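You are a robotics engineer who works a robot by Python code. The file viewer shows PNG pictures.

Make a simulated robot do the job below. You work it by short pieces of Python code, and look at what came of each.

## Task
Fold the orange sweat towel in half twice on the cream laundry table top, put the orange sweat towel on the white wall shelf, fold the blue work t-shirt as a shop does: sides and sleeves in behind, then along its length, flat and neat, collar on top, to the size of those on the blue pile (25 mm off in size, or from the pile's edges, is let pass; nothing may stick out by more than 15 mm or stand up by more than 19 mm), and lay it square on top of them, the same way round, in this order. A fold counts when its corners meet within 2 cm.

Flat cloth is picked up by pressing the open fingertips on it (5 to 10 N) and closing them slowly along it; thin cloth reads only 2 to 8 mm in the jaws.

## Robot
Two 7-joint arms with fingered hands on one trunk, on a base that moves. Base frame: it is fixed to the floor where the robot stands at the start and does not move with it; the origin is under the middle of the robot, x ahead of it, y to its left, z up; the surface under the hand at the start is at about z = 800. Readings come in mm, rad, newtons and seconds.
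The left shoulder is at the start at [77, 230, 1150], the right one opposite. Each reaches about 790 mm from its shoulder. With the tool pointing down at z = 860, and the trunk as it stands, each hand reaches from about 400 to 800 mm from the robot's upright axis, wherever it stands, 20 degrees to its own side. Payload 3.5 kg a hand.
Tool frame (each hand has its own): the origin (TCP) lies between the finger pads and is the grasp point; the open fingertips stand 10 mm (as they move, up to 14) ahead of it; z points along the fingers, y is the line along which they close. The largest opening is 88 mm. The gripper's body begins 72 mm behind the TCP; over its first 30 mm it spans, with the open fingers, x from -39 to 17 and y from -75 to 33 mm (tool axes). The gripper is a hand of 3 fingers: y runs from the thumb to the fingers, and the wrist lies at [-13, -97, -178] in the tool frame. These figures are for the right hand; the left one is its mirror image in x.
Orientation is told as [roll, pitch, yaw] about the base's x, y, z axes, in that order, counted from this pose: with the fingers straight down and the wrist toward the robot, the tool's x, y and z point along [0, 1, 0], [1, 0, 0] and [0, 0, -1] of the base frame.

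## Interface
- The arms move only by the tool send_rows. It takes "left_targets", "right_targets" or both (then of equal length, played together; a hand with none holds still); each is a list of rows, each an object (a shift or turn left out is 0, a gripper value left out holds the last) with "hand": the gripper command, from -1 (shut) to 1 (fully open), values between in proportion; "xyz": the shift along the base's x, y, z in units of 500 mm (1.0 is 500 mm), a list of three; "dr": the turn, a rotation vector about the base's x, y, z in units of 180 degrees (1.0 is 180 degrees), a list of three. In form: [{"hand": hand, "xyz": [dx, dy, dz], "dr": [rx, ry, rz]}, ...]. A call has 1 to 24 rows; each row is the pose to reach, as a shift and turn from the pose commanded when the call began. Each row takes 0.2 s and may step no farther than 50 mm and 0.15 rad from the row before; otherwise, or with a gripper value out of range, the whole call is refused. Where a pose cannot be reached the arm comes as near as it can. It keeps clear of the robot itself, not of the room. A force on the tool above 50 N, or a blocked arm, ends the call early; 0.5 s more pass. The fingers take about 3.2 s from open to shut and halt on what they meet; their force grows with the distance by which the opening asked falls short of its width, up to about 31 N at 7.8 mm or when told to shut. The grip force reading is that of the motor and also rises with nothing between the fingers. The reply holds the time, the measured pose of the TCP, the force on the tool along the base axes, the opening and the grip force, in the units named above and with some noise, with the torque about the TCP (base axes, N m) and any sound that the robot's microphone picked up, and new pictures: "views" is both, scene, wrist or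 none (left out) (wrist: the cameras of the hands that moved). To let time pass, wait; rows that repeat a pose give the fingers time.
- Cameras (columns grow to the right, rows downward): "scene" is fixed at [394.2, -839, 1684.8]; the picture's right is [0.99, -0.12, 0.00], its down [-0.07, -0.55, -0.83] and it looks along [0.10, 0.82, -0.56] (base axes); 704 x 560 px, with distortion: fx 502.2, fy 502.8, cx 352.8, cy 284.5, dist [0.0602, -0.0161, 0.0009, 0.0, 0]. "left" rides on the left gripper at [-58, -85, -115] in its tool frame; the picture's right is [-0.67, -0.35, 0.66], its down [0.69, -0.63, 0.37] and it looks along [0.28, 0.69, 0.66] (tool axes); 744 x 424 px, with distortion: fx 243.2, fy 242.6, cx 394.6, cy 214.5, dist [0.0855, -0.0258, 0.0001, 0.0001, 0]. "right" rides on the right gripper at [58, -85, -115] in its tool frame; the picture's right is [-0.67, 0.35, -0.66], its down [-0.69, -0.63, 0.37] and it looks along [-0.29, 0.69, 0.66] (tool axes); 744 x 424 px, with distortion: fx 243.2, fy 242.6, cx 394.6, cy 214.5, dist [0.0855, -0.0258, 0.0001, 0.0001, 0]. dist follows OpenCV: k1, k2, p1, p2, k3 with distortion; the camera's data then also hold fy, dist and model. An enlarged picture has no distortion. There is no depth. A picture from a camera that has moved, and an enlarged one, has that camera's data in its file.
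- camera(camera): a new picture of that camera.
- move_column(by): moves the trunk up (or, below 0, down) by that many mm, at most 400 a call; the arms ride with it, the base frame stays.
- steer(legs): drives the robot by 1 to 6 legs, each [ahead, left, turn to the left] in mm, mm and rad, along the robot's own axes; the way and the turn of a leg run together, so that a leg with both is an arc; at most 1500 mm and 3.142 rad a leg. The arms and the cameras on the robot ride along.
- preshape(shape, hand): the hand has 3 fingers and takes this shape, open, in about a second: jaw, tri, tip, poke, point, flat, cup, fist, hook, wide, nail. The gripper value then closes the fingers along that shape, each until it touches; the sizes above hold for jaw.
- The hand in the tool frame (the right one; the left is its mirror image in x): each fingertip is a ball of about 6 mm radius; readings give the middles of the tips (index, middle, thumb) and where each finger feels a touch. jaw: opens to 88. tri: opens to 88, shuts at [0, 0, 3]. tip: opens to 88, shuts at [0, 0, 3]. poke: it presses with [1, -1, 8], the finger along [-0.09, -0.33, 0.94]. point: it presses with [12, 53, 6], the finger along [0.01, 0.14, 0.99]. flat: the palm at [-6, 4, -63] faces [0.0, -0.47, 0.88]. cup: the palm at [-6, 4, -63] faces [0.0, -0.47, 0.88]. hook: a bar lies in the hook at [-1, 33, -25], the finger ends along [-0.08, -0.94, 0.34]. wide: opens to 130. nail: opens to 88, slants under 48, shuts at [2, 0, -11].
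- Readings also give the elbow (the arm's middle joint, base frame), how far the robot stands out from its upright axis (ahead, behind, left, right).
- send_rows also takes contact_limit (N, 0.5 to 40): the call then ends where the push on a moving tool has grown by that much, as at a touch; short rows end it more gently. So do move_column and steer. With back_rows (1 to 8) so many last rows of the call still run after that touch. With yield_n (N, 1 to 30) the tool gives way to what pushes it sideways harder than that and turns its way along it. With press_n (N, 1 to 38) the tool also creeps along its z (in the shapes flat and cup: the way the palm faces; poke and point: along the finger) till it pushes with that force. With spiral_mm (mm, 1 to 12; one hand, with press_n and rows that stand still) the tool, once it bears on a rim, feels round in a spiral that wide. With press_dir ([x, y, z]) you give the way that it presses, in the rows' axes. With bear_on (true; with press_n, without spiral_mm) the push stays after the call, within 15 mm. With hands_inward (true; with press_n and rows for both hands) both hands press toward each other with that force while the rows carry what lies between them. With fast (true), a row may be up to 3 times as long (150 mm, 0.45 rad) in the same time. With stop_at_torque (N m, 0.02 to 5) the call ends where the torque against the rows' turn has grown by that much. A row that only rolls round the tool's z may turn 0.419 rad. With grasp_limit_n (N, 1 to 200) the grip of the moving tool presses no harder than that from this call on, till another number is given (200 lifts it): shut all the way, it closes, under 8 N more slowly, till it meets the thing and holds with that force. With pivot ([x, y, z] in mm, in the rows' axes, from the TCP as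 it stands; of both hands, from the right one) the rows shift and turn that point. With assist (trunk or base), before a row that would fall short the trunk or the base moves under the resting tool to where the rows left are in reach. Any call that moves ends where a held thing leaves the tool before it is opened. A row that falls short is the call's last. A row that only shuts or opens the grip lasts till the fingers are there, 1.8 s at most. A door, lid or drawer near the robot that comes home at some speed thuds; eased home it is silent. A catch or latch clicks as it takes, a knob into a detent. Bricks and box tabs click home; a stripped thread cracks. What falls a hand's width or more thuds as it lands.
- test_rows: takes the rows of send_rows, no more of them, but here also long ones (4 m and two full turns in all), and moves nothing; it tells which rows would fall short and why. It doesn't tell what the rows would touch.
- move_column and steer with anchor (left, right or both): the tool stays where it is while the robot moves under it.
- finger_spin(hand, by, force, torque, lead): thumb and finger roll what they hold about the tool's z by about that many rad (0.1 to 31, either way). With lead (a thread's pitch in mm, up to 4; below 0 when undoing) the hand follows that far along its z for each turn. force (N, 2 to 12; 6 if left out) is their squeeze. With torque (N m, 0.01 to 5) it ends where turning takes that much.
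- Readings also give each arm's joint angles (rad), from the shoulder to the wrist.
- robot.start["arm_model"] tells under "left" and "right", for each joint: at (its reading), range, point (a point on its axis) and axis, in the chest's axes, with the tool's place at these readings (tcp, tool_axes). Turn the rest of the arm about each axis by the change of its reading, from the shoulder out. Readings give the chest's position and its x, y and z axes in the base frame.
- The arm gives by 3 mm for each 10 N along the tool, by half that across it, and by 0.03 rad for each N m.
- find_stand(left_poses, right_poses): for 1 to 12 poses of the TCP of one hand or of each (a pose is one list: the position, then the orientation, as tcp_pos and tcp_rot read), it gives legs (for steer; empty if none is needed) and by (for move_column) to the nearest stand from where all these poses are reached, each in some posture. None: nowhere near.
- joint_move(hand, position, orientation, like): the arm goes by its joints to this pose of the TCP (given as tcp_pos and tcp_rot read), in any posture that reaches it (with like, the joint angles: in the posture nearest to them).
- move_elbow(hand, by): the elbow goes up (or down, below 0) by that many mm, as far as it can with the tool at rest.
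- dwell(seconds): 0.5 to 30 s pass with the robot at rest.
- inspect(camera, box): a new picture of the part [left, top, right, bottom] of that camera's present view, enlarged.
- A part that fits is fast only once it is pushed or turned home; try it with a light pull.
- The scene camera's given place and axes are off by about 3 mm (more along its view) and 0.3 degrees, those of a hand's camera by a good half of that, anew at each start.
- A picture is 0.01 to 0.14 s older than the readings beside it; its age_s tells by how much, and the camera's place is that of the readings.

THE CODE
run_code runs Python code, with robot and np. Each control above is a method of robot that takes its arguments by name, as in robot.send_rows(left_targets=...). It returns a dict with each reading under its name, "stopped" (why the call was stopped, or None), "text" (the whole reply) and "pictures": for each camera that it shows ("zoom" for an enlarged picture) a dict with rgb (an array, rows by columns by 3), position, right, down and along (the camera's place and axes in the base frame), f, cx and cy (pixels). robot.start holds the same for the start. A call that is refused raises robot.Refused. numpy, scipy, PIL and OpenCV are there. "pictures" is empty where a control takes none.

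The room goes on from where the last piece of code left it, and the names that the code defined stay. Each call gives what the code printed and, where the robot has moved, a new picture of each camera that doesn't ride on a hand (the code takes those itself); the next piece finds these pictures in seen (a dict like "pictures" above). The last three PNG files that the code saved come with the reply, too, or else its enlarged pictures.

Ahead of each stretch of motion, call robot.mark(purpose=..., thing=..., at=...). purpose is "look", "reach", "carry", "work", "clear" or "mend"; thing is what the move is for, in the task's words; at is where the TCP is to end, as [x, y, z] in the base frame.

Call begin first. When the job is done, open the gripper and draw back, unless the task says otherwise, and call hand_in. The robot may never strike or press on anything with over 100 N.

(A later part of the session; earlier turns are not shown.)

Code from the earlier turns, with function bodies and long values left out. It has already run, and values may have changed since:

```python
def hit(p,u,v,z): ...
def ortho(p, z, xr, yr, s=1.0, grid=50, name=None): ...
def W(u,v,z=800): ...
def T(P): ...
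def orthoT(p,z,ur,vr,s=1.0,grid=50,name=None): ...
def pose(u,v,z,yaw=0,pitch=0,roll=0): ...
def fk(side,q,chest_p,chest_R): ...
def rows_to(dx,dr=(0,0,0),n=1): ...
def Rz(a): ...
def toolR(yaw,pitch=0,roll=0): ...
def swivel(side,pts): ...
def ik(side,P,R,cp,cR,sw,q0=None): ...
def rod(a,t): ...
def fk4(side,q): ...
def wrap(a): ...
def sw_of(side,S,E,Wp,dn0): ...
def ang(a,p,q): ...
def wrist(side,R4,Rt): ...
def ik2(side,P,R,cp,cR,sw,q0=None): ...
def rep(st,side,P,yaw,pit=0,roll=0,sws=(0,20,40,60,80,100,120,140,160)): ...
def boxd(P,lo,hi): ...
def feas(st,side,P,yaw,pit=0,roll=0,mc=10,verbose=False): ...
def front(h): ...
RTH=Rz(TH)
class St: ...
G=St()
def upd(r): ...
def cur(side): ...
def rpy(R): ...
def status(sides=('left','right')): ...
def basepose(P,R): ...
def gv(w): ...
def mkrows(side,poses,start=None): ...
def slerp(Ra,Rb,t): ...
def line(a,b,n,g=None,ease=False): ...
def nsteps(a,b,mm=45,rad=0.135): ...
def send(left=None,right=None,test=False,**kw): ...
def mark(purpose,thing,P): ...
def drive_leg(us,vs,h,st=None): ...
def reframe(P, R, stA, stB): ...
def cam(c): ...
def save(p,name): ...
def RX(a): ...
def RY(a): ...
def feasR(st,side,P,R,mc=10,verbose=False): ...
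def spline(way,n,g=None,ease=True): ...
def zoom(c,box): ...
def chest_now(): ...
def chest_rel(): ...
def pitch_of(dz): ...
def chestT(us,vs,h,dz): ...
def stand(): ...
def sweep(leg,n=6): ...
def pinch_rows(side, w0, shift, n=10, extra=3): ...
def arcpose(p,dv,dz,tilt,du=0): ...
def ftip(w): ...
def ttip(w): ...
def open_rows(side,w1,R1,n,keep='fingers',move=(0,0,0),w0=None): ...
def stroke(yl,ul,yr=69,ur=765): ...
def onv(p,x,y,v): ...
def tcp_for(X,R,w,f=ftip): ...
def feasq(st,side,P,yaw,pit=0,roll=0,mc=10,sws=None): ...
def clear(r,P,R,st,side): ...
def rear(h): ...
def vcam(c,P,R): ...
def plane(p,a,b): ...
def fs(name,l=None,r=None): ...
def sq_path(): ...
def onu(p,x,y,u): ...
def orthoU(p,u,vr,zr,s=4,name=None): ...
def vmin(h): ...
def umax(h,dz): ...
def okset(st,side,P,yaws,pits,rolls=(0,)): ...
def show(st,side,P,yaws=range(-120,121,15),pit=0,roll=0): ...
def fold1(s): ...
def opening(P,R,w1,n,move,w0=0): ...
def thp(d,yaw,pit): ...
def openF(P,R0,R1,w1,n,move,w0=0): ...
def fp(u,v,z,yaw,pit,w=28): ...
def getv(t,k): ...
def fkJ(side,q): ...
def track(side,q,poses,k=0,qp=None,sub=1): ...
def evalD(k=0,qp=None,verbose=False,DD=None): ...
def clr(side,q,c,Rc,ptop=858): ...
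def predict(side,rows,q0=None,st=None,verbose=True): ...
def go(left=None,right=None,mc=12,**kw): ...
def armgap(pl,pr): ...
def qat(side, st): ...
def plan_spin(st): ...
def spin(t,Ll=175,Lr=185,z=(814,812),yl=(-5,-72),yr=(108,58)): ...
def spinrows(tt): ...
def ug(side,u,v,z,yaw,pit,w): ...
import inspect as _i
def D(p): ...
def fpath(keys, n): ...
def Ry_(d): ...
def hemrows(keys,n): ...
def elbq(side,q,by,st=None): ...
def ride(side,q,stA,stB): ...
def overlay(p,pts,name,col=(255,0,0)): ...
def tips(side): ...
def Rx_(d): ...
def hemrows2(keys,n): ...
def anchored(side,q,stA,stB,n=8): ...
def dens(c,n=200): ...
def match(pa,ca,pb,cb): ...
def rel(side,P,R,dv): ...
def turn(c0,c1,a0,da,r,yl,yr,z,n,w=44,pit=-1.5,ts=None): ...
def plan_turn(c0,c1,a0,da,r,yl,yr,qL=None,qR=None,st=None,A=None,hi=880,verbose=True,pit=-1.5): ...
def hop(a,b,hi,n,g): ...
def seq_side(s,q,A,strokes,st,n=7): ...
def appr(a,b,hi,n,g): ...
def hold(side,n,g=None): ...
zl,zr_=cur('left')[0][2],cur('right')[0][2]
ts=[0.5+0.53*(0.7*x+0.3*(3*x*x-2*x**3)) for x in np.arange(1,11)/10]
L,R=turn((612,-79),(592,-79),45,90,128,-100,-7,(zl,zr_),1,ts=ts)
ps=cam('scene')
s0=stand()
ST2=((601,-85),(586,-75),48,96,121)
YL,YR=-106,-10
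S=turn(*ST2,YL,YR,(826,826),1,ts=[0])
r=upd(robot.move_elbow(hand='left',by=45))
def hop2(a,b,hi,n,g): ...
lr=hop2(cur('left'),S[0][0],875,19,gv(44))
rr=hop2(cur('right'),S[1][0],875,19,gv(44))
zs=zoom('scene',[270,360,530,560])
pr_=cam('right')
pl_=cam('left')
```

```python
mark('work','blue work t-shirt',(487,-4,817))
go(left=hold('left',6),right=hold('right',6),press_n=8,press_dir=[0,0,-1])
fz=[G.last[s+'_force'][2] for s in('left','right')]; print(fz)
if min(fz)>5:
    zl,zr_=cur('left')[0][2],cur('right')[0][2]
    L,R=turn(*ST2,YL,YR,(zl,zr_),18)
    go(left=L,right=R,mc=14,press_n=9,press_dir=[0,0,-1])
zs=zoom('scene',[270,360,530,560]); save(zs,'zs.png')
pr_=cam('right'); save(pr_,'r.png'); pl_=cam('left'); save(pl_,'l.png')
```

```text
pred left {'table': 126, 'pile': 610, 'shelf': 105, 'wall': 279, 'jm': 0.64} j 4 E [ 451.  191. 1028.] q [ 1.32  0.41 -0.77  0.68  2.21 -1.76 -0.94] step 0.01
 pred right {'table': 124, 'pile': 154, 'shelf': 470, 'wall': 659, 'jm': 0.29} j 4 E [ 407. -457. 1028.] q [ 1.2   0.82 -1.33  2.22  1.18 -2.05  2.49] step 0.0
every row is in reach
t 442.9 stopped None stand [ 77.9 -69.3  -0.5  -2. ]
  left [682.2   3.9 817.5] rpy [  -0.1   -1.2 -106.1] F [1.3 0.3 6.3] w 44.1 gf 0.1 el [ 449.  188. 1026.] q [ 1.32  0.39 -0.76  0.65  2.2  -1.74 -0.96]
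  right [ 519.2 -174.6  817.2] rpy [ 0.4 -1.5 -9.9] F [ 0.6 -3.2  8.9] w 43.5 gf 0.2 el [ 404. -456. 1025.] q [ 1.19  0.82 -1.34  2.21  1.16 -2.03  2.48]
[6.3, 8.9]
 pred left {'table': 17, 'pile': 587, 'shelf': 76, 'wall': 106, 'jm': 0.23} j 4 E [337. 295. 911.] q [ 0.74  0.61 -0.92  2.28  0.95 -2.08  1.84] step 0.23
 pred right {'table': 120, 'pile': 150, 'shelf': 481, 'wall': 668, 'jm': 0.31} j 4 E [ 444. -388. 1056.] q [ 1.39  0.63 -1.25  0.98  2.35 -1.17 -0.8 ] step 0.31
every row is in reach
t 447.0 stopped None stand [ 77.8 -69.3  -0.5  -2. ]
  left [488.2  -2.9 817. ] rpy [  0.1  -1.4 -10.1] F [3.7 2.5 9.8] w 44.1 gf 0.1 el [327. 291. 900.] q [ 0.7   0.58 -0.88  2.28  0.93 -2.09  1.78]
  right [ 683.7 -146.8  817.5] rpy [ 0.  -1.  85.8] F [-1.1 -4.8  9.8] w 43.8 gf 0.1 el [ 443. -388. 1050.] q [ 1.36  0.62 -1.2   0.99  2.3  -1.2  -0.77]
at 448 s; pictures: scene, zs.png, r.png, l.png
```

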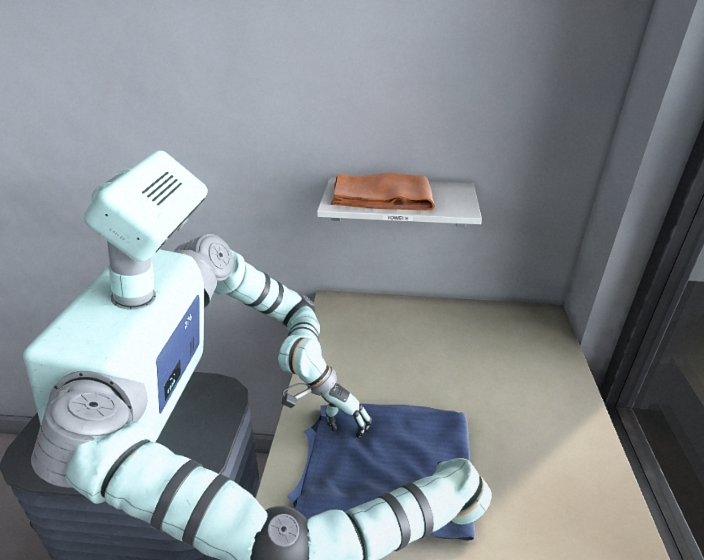

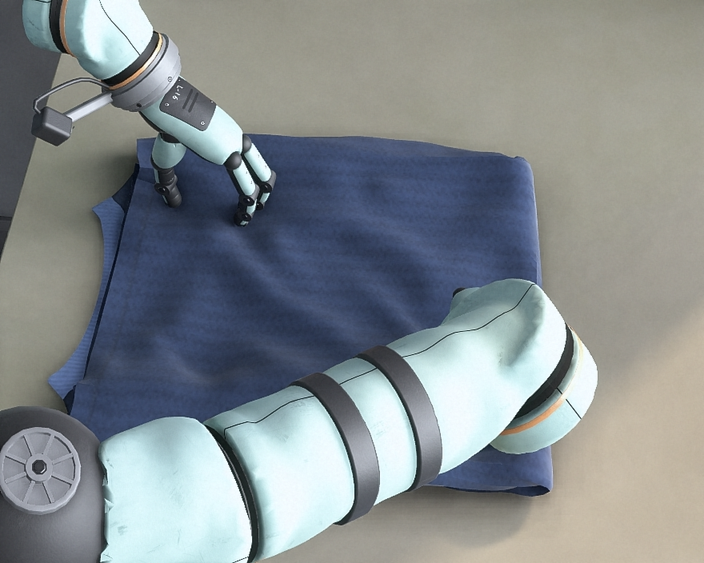

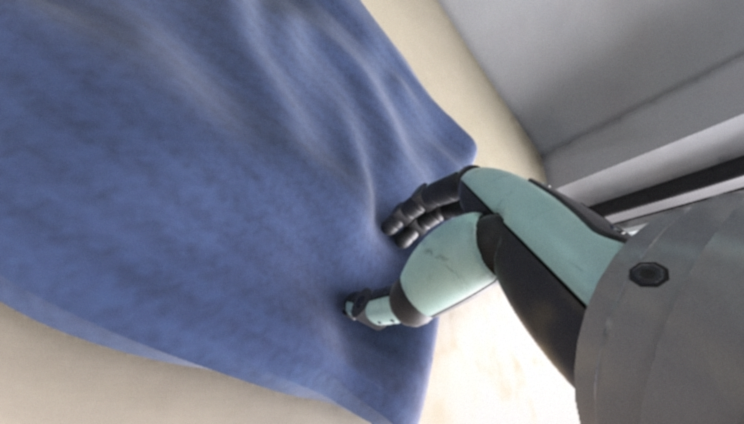

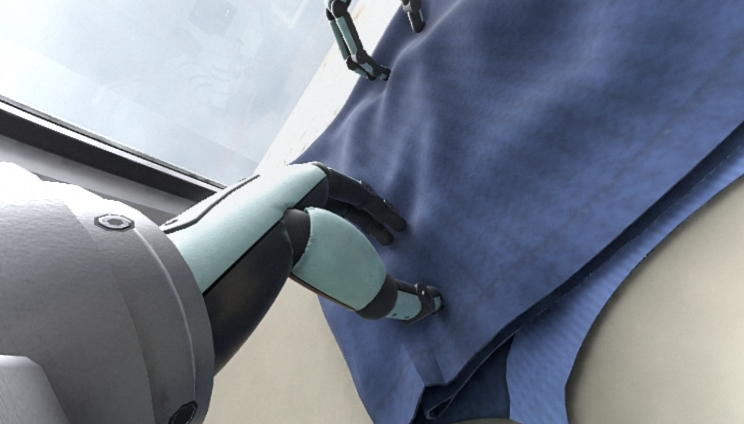

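```python
ps=cam('scene'); orthoT(ps,815,(300,780),(-280,120),1.5,name='o.png')
z1=zoom('scene',[295,392,365,462]); save(z1,'z1.png')
for xy,z in[((137,140),818),((94,209),804),((49,383),804),((70,412),806),((530,158),825),((550,492),815)]: print(xy,np.round(T(hit(zs,*xy,z))))
```

```text
(137, 140) [417.  58. 818.]
(94, 209) [392.  -5. 804.]
(49, 383) [ 388. -162.  804.]
(70, 412) [ 408. -184.  806.]
(530, 158) [742.  66. 825.]
(550, 492) [ 734. -213.  815.]
at 448 s; pictures: o.png, z1.png
```

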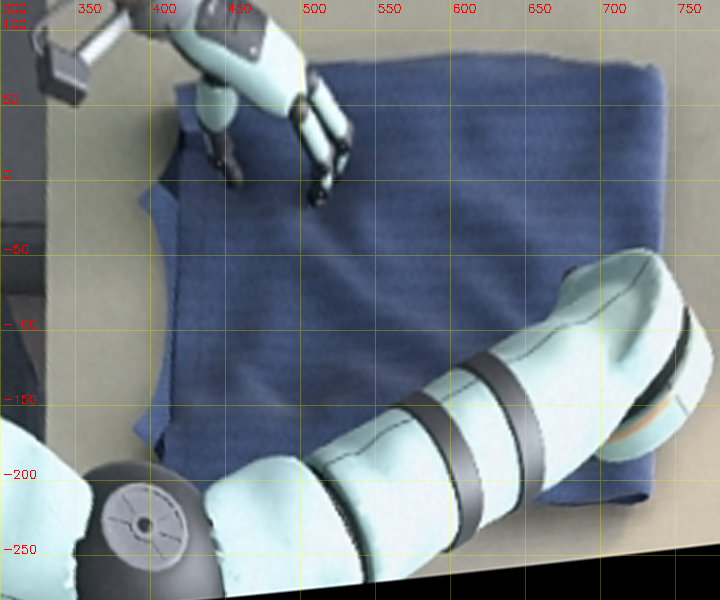

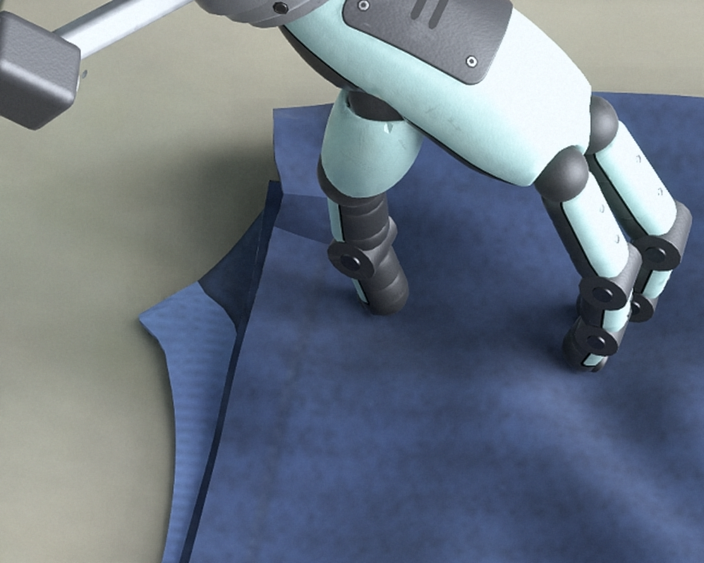

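```python
st=stand(); leg=drive_leg(st[0]-120,st[1],st[2]); print(leg)
mark('carry','blue work t-shirt',(368,-3,817))
r=upd(robot.steer(legs=[leg])); print(r['stopped']); status(('left','right'))
zs=zoom('scene',[220,360,480,560]); save(zs,'zs.png')
ps=cam('scene'); orthoT(ps,815,(220,700),(-280,120),1.5,name='o.png')
```

```text
[-119.9960564227739, -0.9728530117456389, 0.0]
None
t 449.4 stopped None stand [-38.5 -71.6  -0.6  -2. ]
  left [368.3  -3.7 816.7] rpy [ -0.1  -1.2 -10.2] F [-0.6 -0.1  8.5] w 42.9 gf 0.1 el [209. 291. 899.] q [ 0.7   0.58 -0.89  2.28  0.93 -2.09  1.78]
  right [ 565.4 -145.   817.2] rpy [ 0.  -1.3 85.8] F [-1.  -1.9  8.9] w 44.1 gf 0.0 el [ 324. -387. 1049.] q [ 1.36  0.61 -1.19  0.98  2.3  -1.19 -0.77]
at 450 s; pictures: scene, zs.png, o.png
```

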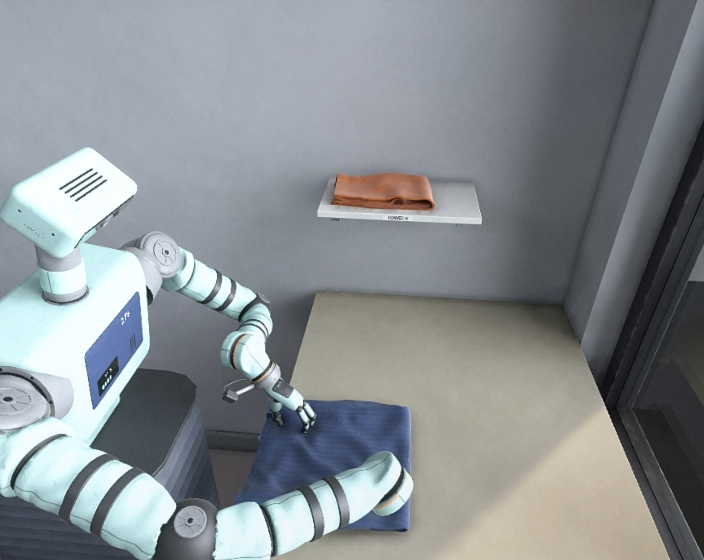

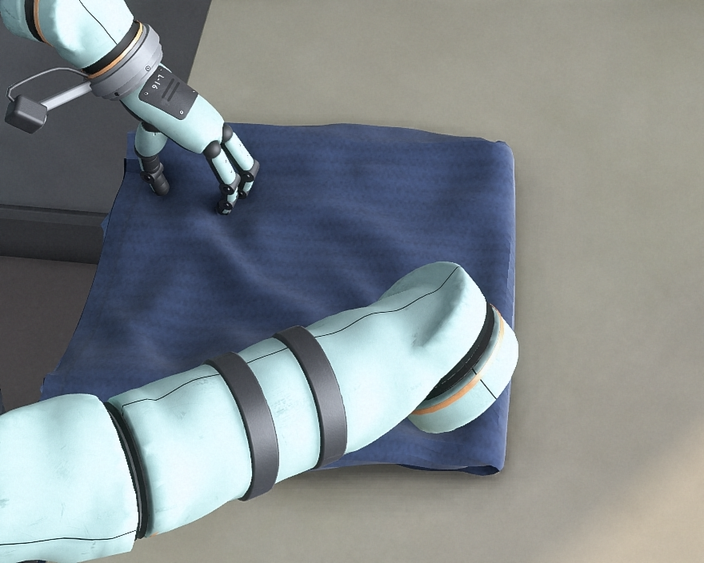

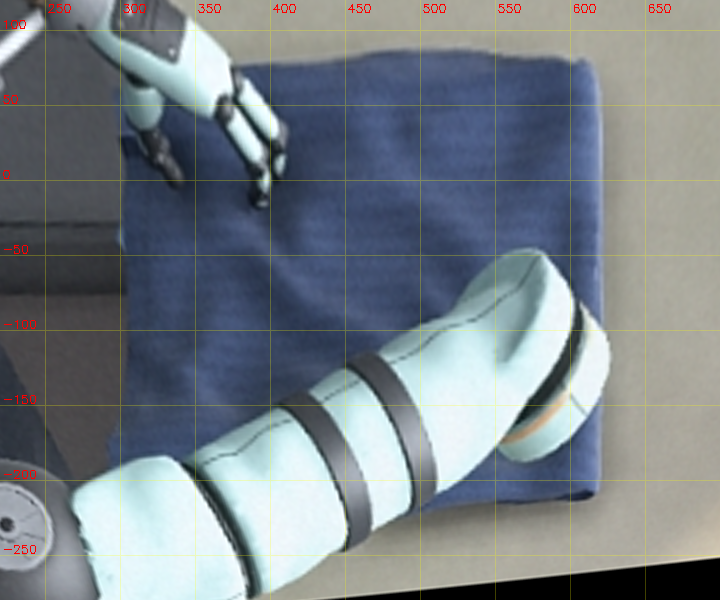

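```python
s0=stand(); print(s0)
def ugrows(side,v,yaw,n1=20):
    a=cur(side); R1=toolR(yaw,-68); b=(tcp_for((286,v-(12 if side=='right' else -12),842),R1,70),R1)
    m1=(np.array([a[0][0]-(8 if side=='left' else 25),a[0][1],a[0][2]+45]),slerp(a[1],R1,0.06))
    m2=(np.array([300 if side=='left' else 350,0.8*b[0][1]+0.2*a[0][1],872]),slerp(a[1],R1,0.6))
    m3=(b[0]+np.array([-4,0,28]),slerp(a[1],R1,0.93))
    return spline([a,m1,m2,m3,b],n1,gv(70))
for yaw in(28,40):
  for dus in(0,-25):
    st=(s0[0]+dus,s0[1],s0[2],s0[3]); print('--- yaw',yaw,'us',st[0])
    for s,v,sg in(('left',30,-1),('right',-196,1)):
        q=anchored(s,G.last[s+'_joint angles'],s0,st) if dus and s=='left' else np.array(G.last[s+'_joint angles'])
        rows=ugrows(s,v,sg*yaw); R1=rows[-1][1]
        if dus and s=='right': rows=rows[5:]
        p=predict(s,rows+[(np.array([318,v,812]),R1)],q,st)
        ks=[(0,318,812,0),(0.2,345,865,12),(0.58,440,1000,38),(0.8,440,1110,58),(1,365,1135,74)]
        from scipy.interpolate import PchipInterpolator as PI
        cs=PI([k[0] for k in ks],np.array([k[1:] for k in ks],float)); rows=[(np.array([cs(t)[0],v,cs(t)[1]]),Ry_(cs(t)[2])@R1) for t in np.arange(1,21)/20]
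        p=predict(s,rows,p['q'],st)
        rows=line(rows[-1],(np.array([655,v,838]),Ry_(85)@R1),14); p=predict(s,rows,p['q'],st)
```

```text
(np.float64(-38.48172605207846), np.float64(-71.59138747120903), np.float64(-0.6363955241135913), -2.0)
--- yaw 28 us -38.48172605207846
 pred left {'table': 64, 'pile': 614, 'shelf': 221, 'wall': 49, 'jm': -0.16} j 4 E [106. 389. 919.] q [ 0.38  0.95 -1.4   2.1  -1.35 -1.35  2.52] step 0.19
 pred left {'table': 113, 'pile': 715, 'shelf': 57, 'wall': 54, 'jm': 0.01} j 4 E [ 204.  401. 1233.] q [ 1.81  1.48 -1.    2.3   2.1  -1.33  1.76] step 0.27
 pred left {'table': 131, 'pile': 656, 'shelf': -3, 'wall': 71, 'jm': 0.25} j 4 E [ 342.  205. 1053.] q [ 1.41  0.51 -1.06  0.59  2.02 -1.12  0.55] step 0.33
 pred right {'table': 96, 'pile': 177, 'shelf': 544, 'wall': 738, 'jm': 0.08} j 4 E [-104. -424.  860.] q [-0.33  0.43 -0.44  2.07 -0.01  0.48 -0.08] step 0.35
 pred right {'table': 68, 'pile': 150, 'shelf': 581, 'wall': 785, 'jm': 0.05} j 4 E [ 272. -506. 1093.] q [ 1.25  1.   -0.19  2.26  2.27 -2.16  2.09] step 0.21
 pred right {'table': 63, 'pile': 154, 'shelf': 579, 'wall': 784, 'jm': 0.3} j 4 E [ 331. -321. 1024.] q [ 1.31  0.29 -0.07  0.49  1.23 -1.44  0.48] step 0.37
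--- yaw 28 us -63.48172605207846
 pred left {'table': 82, 'pile': 614, 'shelf': 219, 'wall': 51, 'jm': -0.1} j 4 E [ 71. 385. 911.] q [ 0.33  0.92 -1.25  2.06 -1.4  -1.2   2.51] step 0.19
 pred left {'table': 113, 'pile': 715, 'shelf': 64, 'wall': 60, 'jm': 0.09} j 4 E [ 193.  395. 1225.] q [ 1.76  1.43 -0.97  2.21  2.08 -1.35  1.71] step 0.26
 pred left {'table': 152, 'pile': 664, 'shelf': 9, 'wall': 78, 'jm': -4.32} j 1 E [-176.  203. 1344.] q [ 7.29  3.06  0.96  0.11  3.81  0.75 -4.66] step 5.86
 pred right {'table': 96, 'pile': 188, 'shelf': 587, 'wall': 782, 'jm': 0.14} j 4 E [-105. -426.  851.] q [-0.26  0.43 -0.44  2.03  0.06  0.44 -0.08] step 0.73
 pred right {'table': 82, 'pile': 166, 'shelf': 581, 'wall': 785, 'jm': 0.13} j 4 E [ 255. -496. 1086.] q [ 1.26  0.95 -0.2   2.17  2.22 -2.18  2.03] step 0.2
 pred right {'table': 81, 'pile': 169, 'shelf': 578, 'wall': 778, 'jm': 0.26} j 4 E [ 314. -309. 1051.] q [ 1.41  0.28 -0.07  0.3   1.2  -1.34  0.38] step 0.34
--- yaw 40 us -38.48172605207846
 pred left {'table': 65, 'pile': 615, 'shelf': 219, 'wall': 32, 'jm': -0.15} j 4 E [ 75. 402. 926.] q [ 0.24  0.99 -1.15  2.06 -1.73 -0.99  2.74] step 0.23
 pred left {'table': 88, 'pile': 743, 'shelf': 58, 'wall': 39, 'jm': 0.1} j 4 E [ 162.  418. 1245.] q [ 1.97  1.64 -1.32  2.33  2.08 -0.88  1.47] step 0.33
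 pred left {'table': 106, 'pile': 684, 'shelf': -16, 'wall': 55, 'jm': 0.23} j 4 E [ 341.  200. 1049.] q [ 1.42  0.49 -1.18  0.43  2.47 -1.09  0.25] step 0.42
 pred right {'table': 88, 'pile': 175, 'shelf': 544, 'wall': 738, 'jm': 0.15} j 4 E [ -16. -523.  898.] q [-0.07  0.83 -0.72  2.04  0.48  0.67 -0.41] step 0.31
 pred right {'table': 88, 'pile': 138, 'shelf': 613, 'wall': 786, 'jm': 0.15} j 4 E [ 238. -538. 1076.] q [ 1.08  1.1  -0.12  2.27  2.14 -1.75  1.81] step 0.26
 pred right {'table': 76, 'pile': 140, 'shelf': 583, 'wall': 784, 'jm': 0.08} j 4 E [ 342. -316. 1061.] q [ 1.44  0.32 -0.16  0.12  1.6  -1.31  0.15] step 0.65
--- yaw 40 us -63.48172605207846
 pred left {'table': 82, 'pile': 615, 'shelf': 218, 'wall': 40, 'jm': -0.09} j 4 E [ 39. 392. 911.] q [ 0.18  0.93 -0.99  2.02 -1.86 -0.84  2.8 ] step 0.26
 pred left {'table': 88, 'pile': 743, 'shelf': 64, 'wall': 46, 'jm': 0.18} j 4 E [ 150.  412. 1246.] q [ 1.98  1.59 -1.36  2.24  2.09 -0.86  1.4 ] step 0.33
 pred left {'table': 93, 'pile': 678, 'shelf': -3, 'wall': 62, 'jm': -0.19} j 4 E [ 316.  113. 1053.] q [ 1.5   0.22 -1.11 -0.16  2.63 -1.34  0.05] step 0.65
 pred right {'table': 88, 'pile': 182, 'shelf': 589, 'wall': 785, 'jm': 0.18} j 4 E [  59. -554.  937.] q [ 0.32  1.03 -1.15  2.01  0.88  0.99 -0.82] step 0.66
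 pred right {'table': 88, 'pile': 205, 'shelf': 613, 'wall': 778, 'jm': -2.19} j 5 E [ 113. -550. 1288.] q [ 2.51  1.59 -2.02  2.22  5.06  0.67 -2.38] step 0.47
 pred right {'table': 112, 'pile': 215, 'shelf': 598, 'wall': 778, 'jm': -2.63} j 5 E [ 315. -329. 1057.] q [ 1.5   0.43 -1.53  0.25  5.46  1.14 -3.68] step 0.49
at 450 s; pictures: none, as the robot has not moved
```

```python
stB=(-106,-74,0,-2)
A={'left':(np.array([385,32,868.]),toolR(-24,-8)),'right':(np.array([400,-200,872.]),toolR(30,-8))}
def liftrows(s,n=12):
    a=cur(s); b=A[s]; out=[]
    for i in range(1,n+1):
        t=i/n; x=np.clip((t-0.1)/0.9,0,1); x=0.5*x+0.5*(3*x*x-2*x**3)
        out.append((np.r_[a[0][:2]*(1-x)+b[0][:2]*x,a[0][2]+(b[0][2]-a[0][2])*min(1,t*3.2)],slerp(a[1],b[1],x),gv(70)))
    return out
for s,v,sg,ebs in(('left',30,-1,(0,-40,-70)),('right',-196,1,(0,-40))):
    rows=liftrows(s); p0=predict(s,rows)
    for eb in ebs:
        print(s,'eb',eb)
        q,P,R=ride(s,p0['q'],s0,stB); q=elbq(s,q,eb,stB); R1=toolR(sg*28,-68); b=(tcp_for((290,v-sg*10,842),R1,70),R1)
        rows=spline([(P,R),(np.r_[b[0][:2]+np.array([8,0]),b[0][2]+32],slerp(R,R1,0.7)),b],12)
        p=predict(s,rows+[(np.array([318,v,812]),R1)],q,stB)
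        ks=[(0,318,812,0),(0.2,332,865,12),(0.58,395,1000,36),(1,400,1135,62)]
        cs=PI([k[0] for k in ks],np.array([k[1:] for k in ks],float)); rows=[(np.array([cs(t)[0],v,cs(t)[1]]),Ry_(cs(t)[2])@R1) for t in np.arange(1,17)/16]
        p=predict(s,rows,p['q'],stB)
        stC=(0,-74,0,-2); q,P,R=ride(s,p['q'],stB,stC)
        rows=line((P,R),(np.array([415,v,1120]),Ry_(74)@R1),4); rows+=line(rows[-1],(np.array([680,v,838]),Ry_(85)@R1),14); p=predict(s,rows,q,stC)
```

```text
pred left {'table': 68, 'pile': 611, 'shelf': 182, 'wall': 120, 'jm': 0.11} j 4 E [195. 350. 934.] q [ 0.67  0.8  -0.7   2.4   0.98 -1.76  1.38] step 0.07
left eb 0
 pred left {'table': 131, 'pile': 694, 'shelf': 242, 'wall': 84, 'jm': 0.0} j 4 E [-138.  149.  826.] q [-0.25 -0.04 -0.13  1.94 -1.2   0.62  0.87] step 0.55
 pred left {'table': 126, 'pile': 721, 'shelf': 93, 'wall': 69, 'jm': 0.11} j 4 E [ 188.  378. 1168.] q [ 1.51  1.23 -0.74  2.06  1.78 -1.41  1.59] step 0.73
 pred left {'table': 131, 'pile': 653, 'shelf': -18, 'wall': 73, 'jm': 0.24} j 4 E [ 369.  221. 1033.] q [ 1.32  0.52 -0.86  0.74  1.8  -1.2   0.66] step 0.25
left eb -40
 pred left {'table': 131, 'pile': 694, 'shelf': 260, 'wall': 109, 'jm': 0.01} j 4 E [-133.  191.  825.] q [-0.22  0.11 -0.24  1.95 -0.87  0.47  0.69] step 0.28
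 pred left {'table': 126, 'pile': 721, 'shelf': 84, 'wall': 90, 'jm': 0.12} j 4 E [ 206.  363. 1126.] q [ 1.37  1.1  -0.52  2.05  1.79 -1.63  1.63] step 0.27
 pred left {'table': 116, 'pile': 653, 'shelf': -8, 'wall': 82, 'jm': 0.25} j 4 E [ 365.  212. 1017.] q [ 1.27  0.46 -0.63  0.74  1.63 -1.31  0.68] step 0.25
left eb -70
 pred left {'table': 131, 'pile': 694, 'shelf': 268, 'wall': 135, 'jm': 0.01} j 4 E [-126.  219.  827.] q [-0.19  0.21 -0.31  1.95 -0.55  0.4   0.46] step 0.24
 pred left {'table': 126, 'pile': 721, 'shelf': 79, 'wall': 123, 'jm': 0.13} j 4 E [ 222.  341. 1090.] q [ 1.29  0.95 -0.36  2.05  1.8  -1.84  1.68] step 0.21
 pred left {'table': 89, 'pile': 653, 'shelf': -13, 'wall': 97, 'jm': 0.25} j 4 E [ 362.  201. 1005.] q [ 1.23  0.4  -0.42  0.73  1.48 -1.4   0.68] step 0.25
 pred right {'table': 134, 'pile': 216, 'shelf': 541, 'wall': 734, 'jm': 0.14} j 4 E [ 229. -542. 1103.] q [ 1.24  1.24 -1.33  2.37  0.85 -1.12  1.51] step 0.34
right eb 0
 pred right {'table': 131, 'pile': 242, 'shelf': 591, 'wall': 769, 'jm': 0.0} j 4 E [  40. -535.  918.] q [ 0.38  0.94 -1.18  1.98 -1.41 -1.11  2.6 ] step 0.25
 pred right {'table': 126, 'pile': 231, 'shelf': 586, 'wall': 784, 'jm': 0.1} j 4 E [ 155. -542. 1213.] q [ 1.72  1.4  -1.04  2.07  1.81 -1.15  1.48] step 0.25
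 pred right {'table': 131, 'pile': 206, 'shelf': 579, 'wall': 783, 'jm': 0.23} j 4 E [ 371. -386. 1054.] q [ 1.39  0.61 -1.13  0.75  2.04 -1.09  0.59] step 0.25
right eb -40
 pred right {'table': 131, 'pile': 226, 'shelf': 591, 'wall': 769, 'jm': 0.01} j 4 E [ -18. -516.  887.] q [ 0.15  0.81 -0.87  1.97 -1.7  -0.82  2.6 ] step 0.31
 pred right {'table': 126, 'pile': 226, 'shelf': 586, 'wall': 785, 'jm': 0.11} j 4 E [ 172. -539. 1176.] q [ 1.51  1.31 -0.77  2.06  1.81 -1.34  1.53] step 0.34
 pred right {'table': 131, 'pile': 180, 'shelf': 579, 'wall': 785, 'jm': 0.24} j 4 E [ 368. -381. 1037.] q [ 1.32  0.57 -0.91  0.75  1.87 -1.19  0.63] step 0.25
at 450 s; pictures: none, as the robot has not moved
```

```python
stB=(-112,-74,0,-2)
def liftrows(s,v,yaw,n=18):
    a=cur(s); R1=toolR(yaw,-66)
    m1=(a[0]+np.array([4 if s=='left' else -8,0,38]),slerp(a[1],R1,0.08))
    m2=(np.array([405 if s=='left' else 430,0.7*v+0.3*a[0][1],888]),slerp(a[1],R1,0.55))
    return spline([a,m1,m2,(np.array([345,v,892.]),R1)],n,gv(66))
LR={}
for s,v,sg,ebs in(('left',30,-1,(0,)),('right',-196,1,(0,))):
    rows=liftrows(s,v-sg*20,sg*28); LR[s]=rows; p0=predict(s,rows)
    for eb in ebs:
        q,P,R=ride(s,p0['q'],s0,stB); q=elbq(s,q,eb,stB); R1=toolR(sg*28,-68); b=(tcp_for((292,v-sg*10,842),R1,70),R1)
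        rows=line((P,R),b,4)
        p=predict(s,rows+[(np.array([318,v,812]),R1)],q,stB)
        ks=[(0,318,812,0),(0.2,332,865,12),(0.58,395,1000,36),(1,400,1135,62)]
        cs=PI([k[0] for k in ks],np.array([k[1:] for k in ks],float)); rows=[(np.array([cs(t)[0],v,cs(t)[1]]),Ry_(cs(t)[2])@R1) for t in np.arange(1,17)/16]
        p=predict(s,rows,p['q'],stB)
send(left=LR['left'],right=LR['right'],test=True)
```

```text
pred left {'table': 71, 'pile': 615, 'shelf': 199, 'wall': 57, 'jm': 0.05} j 4 E [ 55. 412. 936.] q [ 0.17  1.02 -0.95  2.36 -1.27 -0.91  2.22] step 0.18
 pred left {'table': 131, 'pile': 726, 'shelf': 359, 'wall': 67, 'jm': 0.24} j 4 E [ 10. 366. 891.] q [ 0.27  0.83 -1.02  1.96 -1.53 -0.93  2.53] step 0.1
 pred left {'table': 126, 'pile': 721, 'shelf': 97, 'wall': 67, 'jm': 0.13} j 4 E [ 178.  378. 1181.] q [ 1.57  1.26 -0.83  2.04  1.78 -1.33  1.56] step 0.28
 pred right {'table': 86, 'pile': 175, 'shelf': 547, 'wall': 741, 'jm': 0.17} j 4 E [ -88. -447.  868.] q [-0.29  0.51 -0.31  2.33  0.21  0.11  0.05] step 0.41
 pred right {'table': 131, 'pile': 324, 'shelf': 710, 'wall': 789, 'jm': 0.26} j 4 E [-109. -424.  837.] q [-0.12  0.41 -0.41  1.94  0.1   0.38 -0.05] step 0.13
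 pred right {'table': 115, 'pile': 190, 'shelf': 586, 'wall': 787, 'jm': 0.15} j 4 E [ 229. -451. 1040.] q [ 1.19  0.73 -0.12  2.02  1.85 -2.18  1.7 ] step 0.23
every row is in reach
at 450 s; pictures: scene
```

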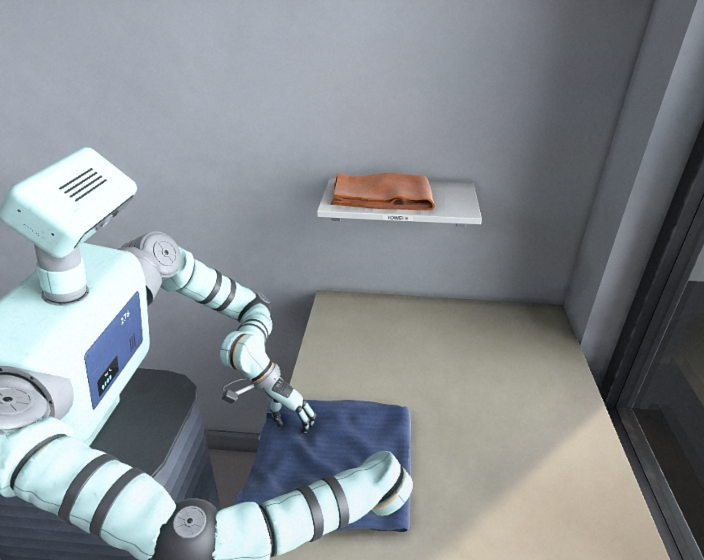

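```python
print(G.r['text'][-700:])
pr_=cam('right'); save(pr_,'r.png'); pl_=cam('left'); save(pl_,'l.png')
for p in(pl_,pr_): print(np.round(T(p['position'])),np.round(RTH.T@p['along'],2))
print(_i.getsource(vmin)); 
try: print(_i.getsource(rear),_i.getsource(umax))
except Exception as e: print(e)
```

```text
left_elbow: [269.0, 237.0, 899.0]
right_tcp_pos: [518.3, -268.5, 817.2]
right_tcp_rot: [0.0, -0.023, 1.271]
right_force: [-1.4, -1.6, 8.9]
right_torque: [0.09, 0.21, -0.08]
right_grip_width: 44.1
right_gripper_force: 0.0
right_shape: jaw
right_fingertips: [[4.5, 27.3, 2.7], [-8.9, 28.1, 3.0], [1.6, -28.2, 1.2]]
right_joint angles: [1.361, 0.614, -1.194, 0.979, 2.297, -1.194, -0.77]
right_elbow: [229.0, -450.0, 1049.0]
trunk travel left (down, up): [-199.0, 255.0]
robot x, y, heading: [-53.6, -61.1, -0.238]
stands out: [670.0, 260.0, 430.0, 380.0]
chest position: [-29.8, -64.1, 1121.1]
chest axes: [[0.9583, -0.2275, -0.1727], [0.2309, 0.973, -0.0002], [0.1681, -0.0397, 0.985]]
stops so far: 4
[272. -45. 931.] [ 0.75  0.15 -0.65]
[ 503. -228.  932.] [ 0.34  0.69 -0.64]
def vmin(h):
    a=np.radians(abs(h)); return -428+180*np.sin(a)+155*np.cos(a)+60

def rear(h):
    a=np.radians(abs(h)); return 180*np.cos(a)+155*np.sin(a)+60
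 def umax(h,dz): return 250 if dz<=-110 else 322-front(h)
at 450 s; pictures: r.png, l.png
```

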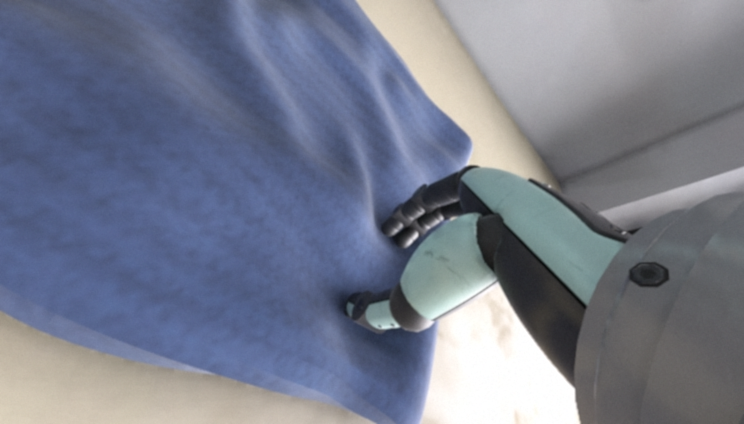

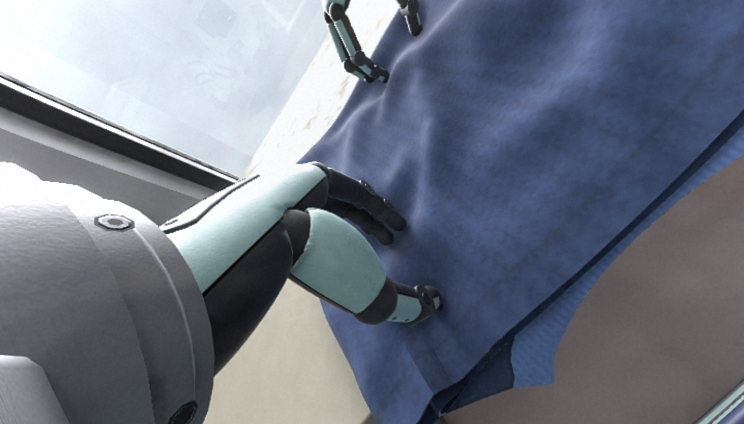

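```python
def liftrows(s,v,yaw,n=18,fy=0.55,fp=0.55,y0=None,um=430):
    a=cur(s); R1=toolR(yaw,-66); e=rpy(a[1])
    m1=(a[0]+np.array([4 if s=='left' else -8,0,38]),slerp(a[1],R1,0.08))
    m2=(np.array([um,0.7*v+0.3*a[0][1],888]),toolR(e[2]+(yaw-e[2])*fy,-66*fp))
    rows=spline([a,m1,m2,(np.array([345,v,892.]),R1)],n,gv(66))
    return [(r[0],r[1],gv(44) if i<3 else r[2]) for i,r in enumerate(rows)]
for fy,fp,um in[(0.55,0.55,430),(1.0,0.2,420),(1.1,0.1,410),(0.9,0.3,410)]:
    rows=liftrows('right',-216,28,20,fy,fp,um=um); print(fy,fp,um); p0=predict('right',rows)
    q,P,R=ride('right',p0['q'],s0,stB); R1=toolR(28,-68); b=(tcp_for((292,-206,842),R1,70),R1)
    p=predict('right',line((P,R),b,4)+[(np.array([318,-196,812]),R1)],q,stB); print('  min elbow u',round(min(c['E'][0] for c in p['cs'])))
```

```text
0.55 0.55 430
 pred right {'table': 85, 'pile': 176, 'shelf': 546, 'wall': 741, 'jm': 0.17} j 4 E [ -89. -447.  868.] q [-0.29  0.51 -0.31  2.33  0.2   0.11  0.06] step 0.49
 pred right {'table': 131, 'pile': 324, 'shelf': 710, 'wall': 789, 'jm': 0.26} j 4 E [-109. -424.  837.] q [-0.12  0.41 -0.41  1.94  0.09  0.38 -0.04] step 0.13
  min elbow u -156
1.0 0.2 420
 pred right {'table': 116, 'pile': 202, 'shelf': 547, 'wall': 743, 'jm': -0.01} j 4 E [  72. -574.  975.] q [ 0.27  1.17 -1.07  2.36 -1.25 -1.06  2.4 ] step 0.37
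 pred right {'table': 131, 'pile': 266, 'shelf': 705, 'wall': 789, 'jm': 0.24} j 4 E [  29. -532.  914.] q [ 0.36  0.92 -1.13  1.97 -1.44 -1.06  2.6 ] step 0.1
  min elbow u 2
1.1 0.1 410
 pred right {'table': 116, 'pile': 207, 'shelf': 543, 'wall': 742, 'jm': -0.06} j 4 E [ 118. -576. 1002.] q [ 0.53  1.23 -1.37  2.36 -1.13 -1.29  2.49] step 0.38
 pred right {'table': 131, 'pile': 235, 'shelf': 702, 'wall': 789, 'jm': 0.23} j 4 E [  73. -536.  939.] q [ 0.56  0.98 -1.38  1.97 -1.25 -1.29  2.65] step 0.09
  min elbow u 48
0.9 0.3 410
 pred right {'table': 116, 'pile': 196, 'shelf': 547, 'wall': 742, 'jm': 0.01} j 4 E [  -5. -545.  926.] q [-0.05  0.95 -0.67  2.34 -1.49 -0.65  2.3 ] step 0.38
 pred right {'table': 131, 'pile': 304, 'shelf': 708, 'wall': 789, 'jm': 0.25} j 4 E [ -31. -509.  880.] q [ 0.12  0.77 -0.81  1.96 -1.77 -0.75  2.62] step 0.12
  min elbow u -71
at 450 s; pictures: none, as the robot has not moved
```

```python
def liftR(n=22,u1=470,u2=435,ue=350):
    a=cur('right'); R1=toolR(28,-66)
    way=[a,(a[0]+np.array([-8,0,38]),slerp(a[1],toolR(28,-5),0.1)),(np.array([u1,-195,880.]),toolR(30,-12)),(np.array([u2,-212,888.]),toolR(28,-45)),(np.array([ue,-216,892.]),R1)]
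    rows=spline(way,n,gv(66)); return [(r[0],r[1],gv(44) if i<3 else r[2]) for i,r in enumerate(rows)]
def liftL(n=22,ue=350):
    a=cur('left'); R1=toolR(-28,-66)
    way=[a,(a[0]+np.array([10,3,38]),slerp(a[1],R1,0.06)),(np.array([425,35,886.]),toolR(-22,-40)),(np.array([ue,50,892.]),R1)]
    rows=spline(way,n,gv(66)); return [(r[0],r[1],gv(44) if i<4 else r[2]) for i,r in enumerate(rows)]
rr=liftR(); lr=liftL()
for s,rows,v,sg in(('left',lr,30,-1),('right',rr,-196,1)):
    p0=predict(s,rows); q,P,R=ride(s,p0['q'],s0,stB); R1=toolR(sg*28,-68); b=(tcp_for((292,v-sg*10,842),R1,70),R1)
    p=predict(s,line((P,R),b,4)+[(np.array([318,v,812]),R1)],q,stB); print('  min elbow u',round(min(c['E'][0] for c in p['cs'])))
send(left=lr,right=rr,test=True)
```

```text
pred left {'table': 70, 'pile': 613, 'shelf': 195, 'wall': 65, 'jm': 0.11} j 4 E [ 40. 405. 925.] q [ 0.11  0.97 -0.85  2.35 -1.31 -0.81  2.19] step 0.16
 pred left {'table': 131, 'pile': 726, 'shelf': 368, 'wall': 74, 'jm': 0.25} j 4 E [ -5. 361. 884.] q [ 0.22  0.79 -0.94  1.96 -1.61 -0.86  2.53] step 0.12
  min elbow u -36
 pred right {'table': 81, 'pile': 184, 'shelf': 537, 'wall': 735, 'jm': 0.17} j 4 E [  34. -562.  948.] q [ 0.09  1.06 -0.83  2.34 -1.36 -0.83  2.33] step 0.29
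 pred right {'table': 131, 'pile': 290, 'shelf': 707, 'wall': 789, 'jm': 0.25} j 4 E [  -6. -521.  894.] q [ 0.22  0.85 -0.94  1.96 -1.62 -0.88  2.59] step 0.1
  min elbow u -35
every row is in reach
at 450 s; pictures: scene
```

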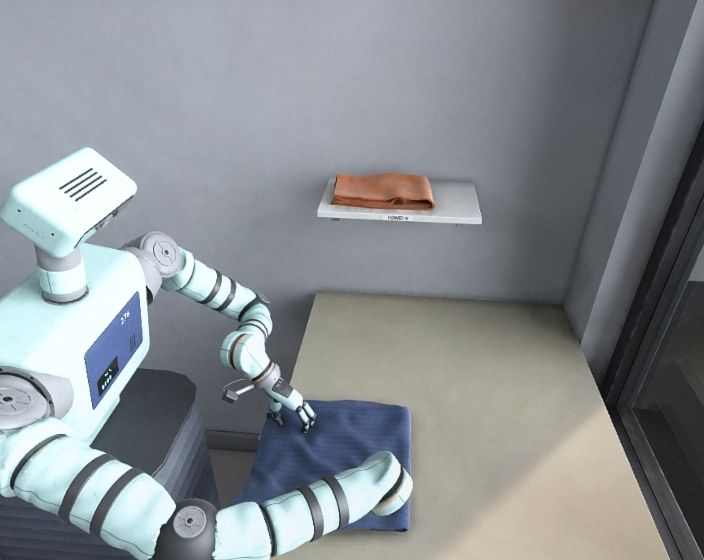

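```python
mark('reach','blue work t-shirt',(318,30,812))
if go(left=lr,right=rr,mc=14):
    leg=drive_leg(-112,-74,0); print(leg)
    r=upd(robot.steer(legs=[leg])); print(r['stopped']); status(('left','right'))
zs=zoom('scene',[200,360,460,560]); save(zs,'zs.png')
pr_=cam('right'); save(pr_,'r.png'); pl_=cam('left'); save(pl_,'l.png')
```

```text
pred left {'table': 70, 'pile': 613, 'shelf': 195, 'wall': 65, 'jm': 0.11} j 4 E [ 40. 405. 925.] q [ 0.11  0.97 -0.85  2.35 -1.31 -0.81  2.19] step 0.16
 pred right {'table': 81, 'pile': 184, 'shelf': 537, 'wall': 735, 'jm': 0.17} j 4 E [  34. -562.  948.] q [ 0.09  1.06 -0.83  2.34 -1.36 -0.83  2.33] step 0.29
every row is in reach
t 454.9 stopped None stand [-38.4 -71.6  -0.6  -2. ]
  left [350.6  50.1 891.2] rpy [  0.6 -65.8 -28.7] F [0.6 0.  1.5] w 68.1 gf 0.1 el [ 45. 406. 926.] q [ 0.12  0.98 -0.86  2.35 -1.3  -0.82  2.19]
  right [ 350.7 -216.8  891.5] rpy [  0.7 -66.1  27.2] F [ 1.1 -2.  -1. ] w 66.6 gf 0.2 el [  21. -555.  938.] q [ 0.04  1.02 -0.76  2.34 -1.4  -0.76  2.33]
[-73.601452727025, -2.8399147511899545, 0.011107197240737138]
None
t 456.6 stopped None stand [-112.3  -72.1    0.5   -2. ]
  left [276.8  51.9 890.7] rpy [  0.5 -65.8 -28. ] F [ 0.5 -0.4 -0.8] w 68.1 gf 0.1 el [-34. 405. 926.] q [ 0.12  0.98 -0.86  2.34 -1.3  -0.82  2.19]
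  right [ 279.3 -214.6  891. ] rpy [  0.7 -66.   27.9] F [ 0.3 -3.2 -1.1] w 66.6 gf 0.0 el [ -47. -558.  938.] q [ 0.04  1.02 -0.76  2.33 -1.4  -0.76  2.32]
at 457 s; pictures: scene, zs.png, r.png, l.png
```

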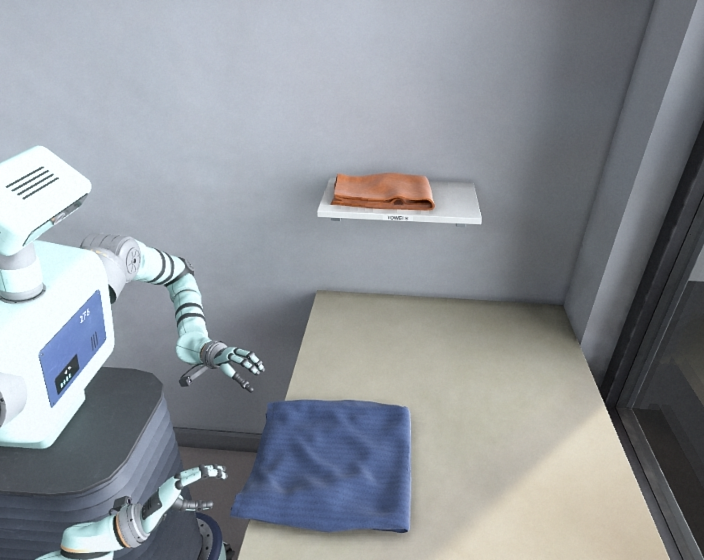

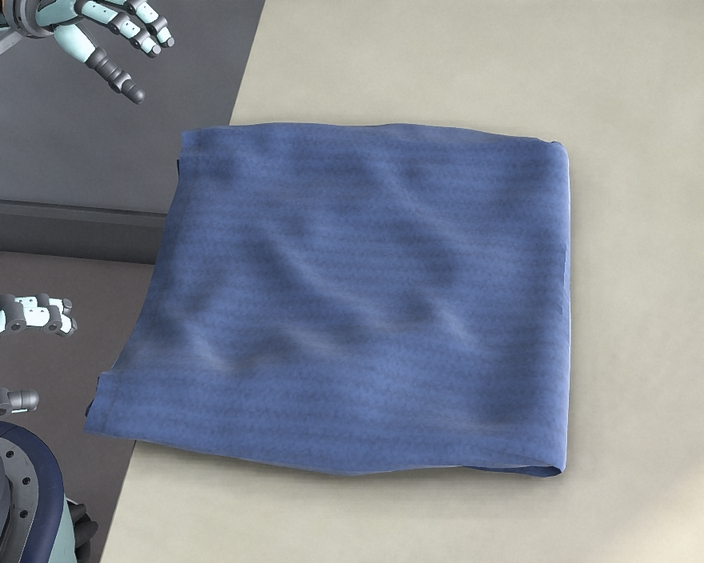

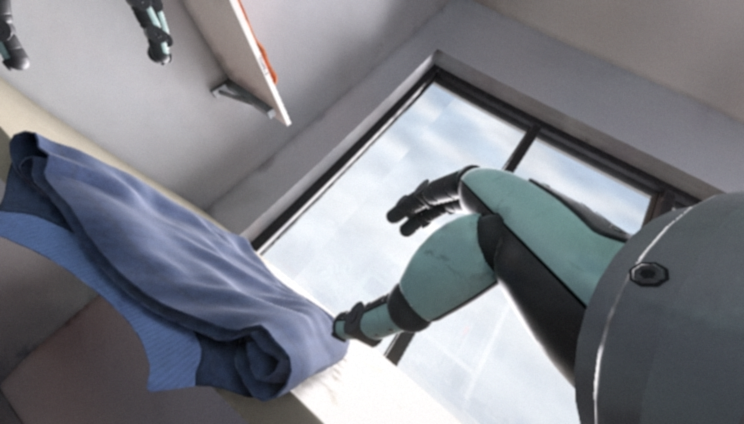

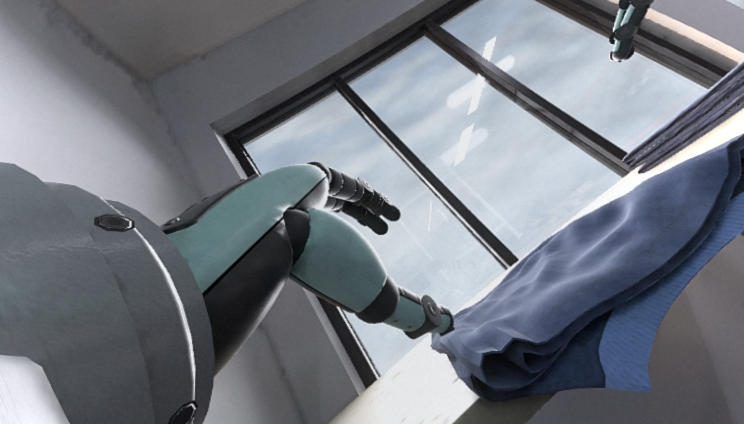

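```python
lr=line(cur('left'),(np.array([278,46,803.]),toolR(-28,-68)),5,gv(74),True)
rr=line(cur('right'),(np.array([274,-212,803.]),toolR(28,-68)),5,gv(74),True)
go(left=lr,right=rr,mc=14)
pr_=cam('right'); pl_=cam('left')
zl=zoom('left',[380,120,640,380]); save(zl,'zl.png')
zr=zoom('right',[140,130,400,390]); save(zr,'zr.png')
zs=zoom('scene',[190,385,350,545]); save(zs,'zs.png')
```

```text
pred left {'table': 174, 'pile': 753, 'shelf': 371, 'wall': 69, 'jm': 0.22} j 4 E [-33. 377. 896.] q [ 0.15  0.85 -0.99  2.   -1.66 -0.95  2.59] step 0.1
 pred right {'table': 174, 'pile': 315, 'shelf': 707, 'wall': 788, 'jm': 0.22} j 4 E [ -47. -531.  906.] q [ 0.07  0.89 -0.92  2.01 -1.74 -0.94  2.68] step 0.09
every row is in reach
t 458.0 stopped None stand [-112.1  -72.1    0.5   -2. ]
  left [277.3  46.3 803.4] rpy [ -0.4 -68.  -27.6] F [ 1.8 -0.9  0.7] w 75.6 gf 0.1 el [-33. 377. 895.] q [ 0.14  0.84 -0.99  2.   -1.67 -0.95  2.6 ]
  right [ 273.7 -211.6  803.6] rpy [  0.5 -68.   27.7] F [ 0.  -1.3 -1. ] w 74.4 gf 0.0 el [ -47. -531.  906.] q [ 0.07  0.89 -0.92  2.01 -1.74 -0.94  2.69]
at 458 s; pictures: scene, zl.png, zr.png, zs.png
```

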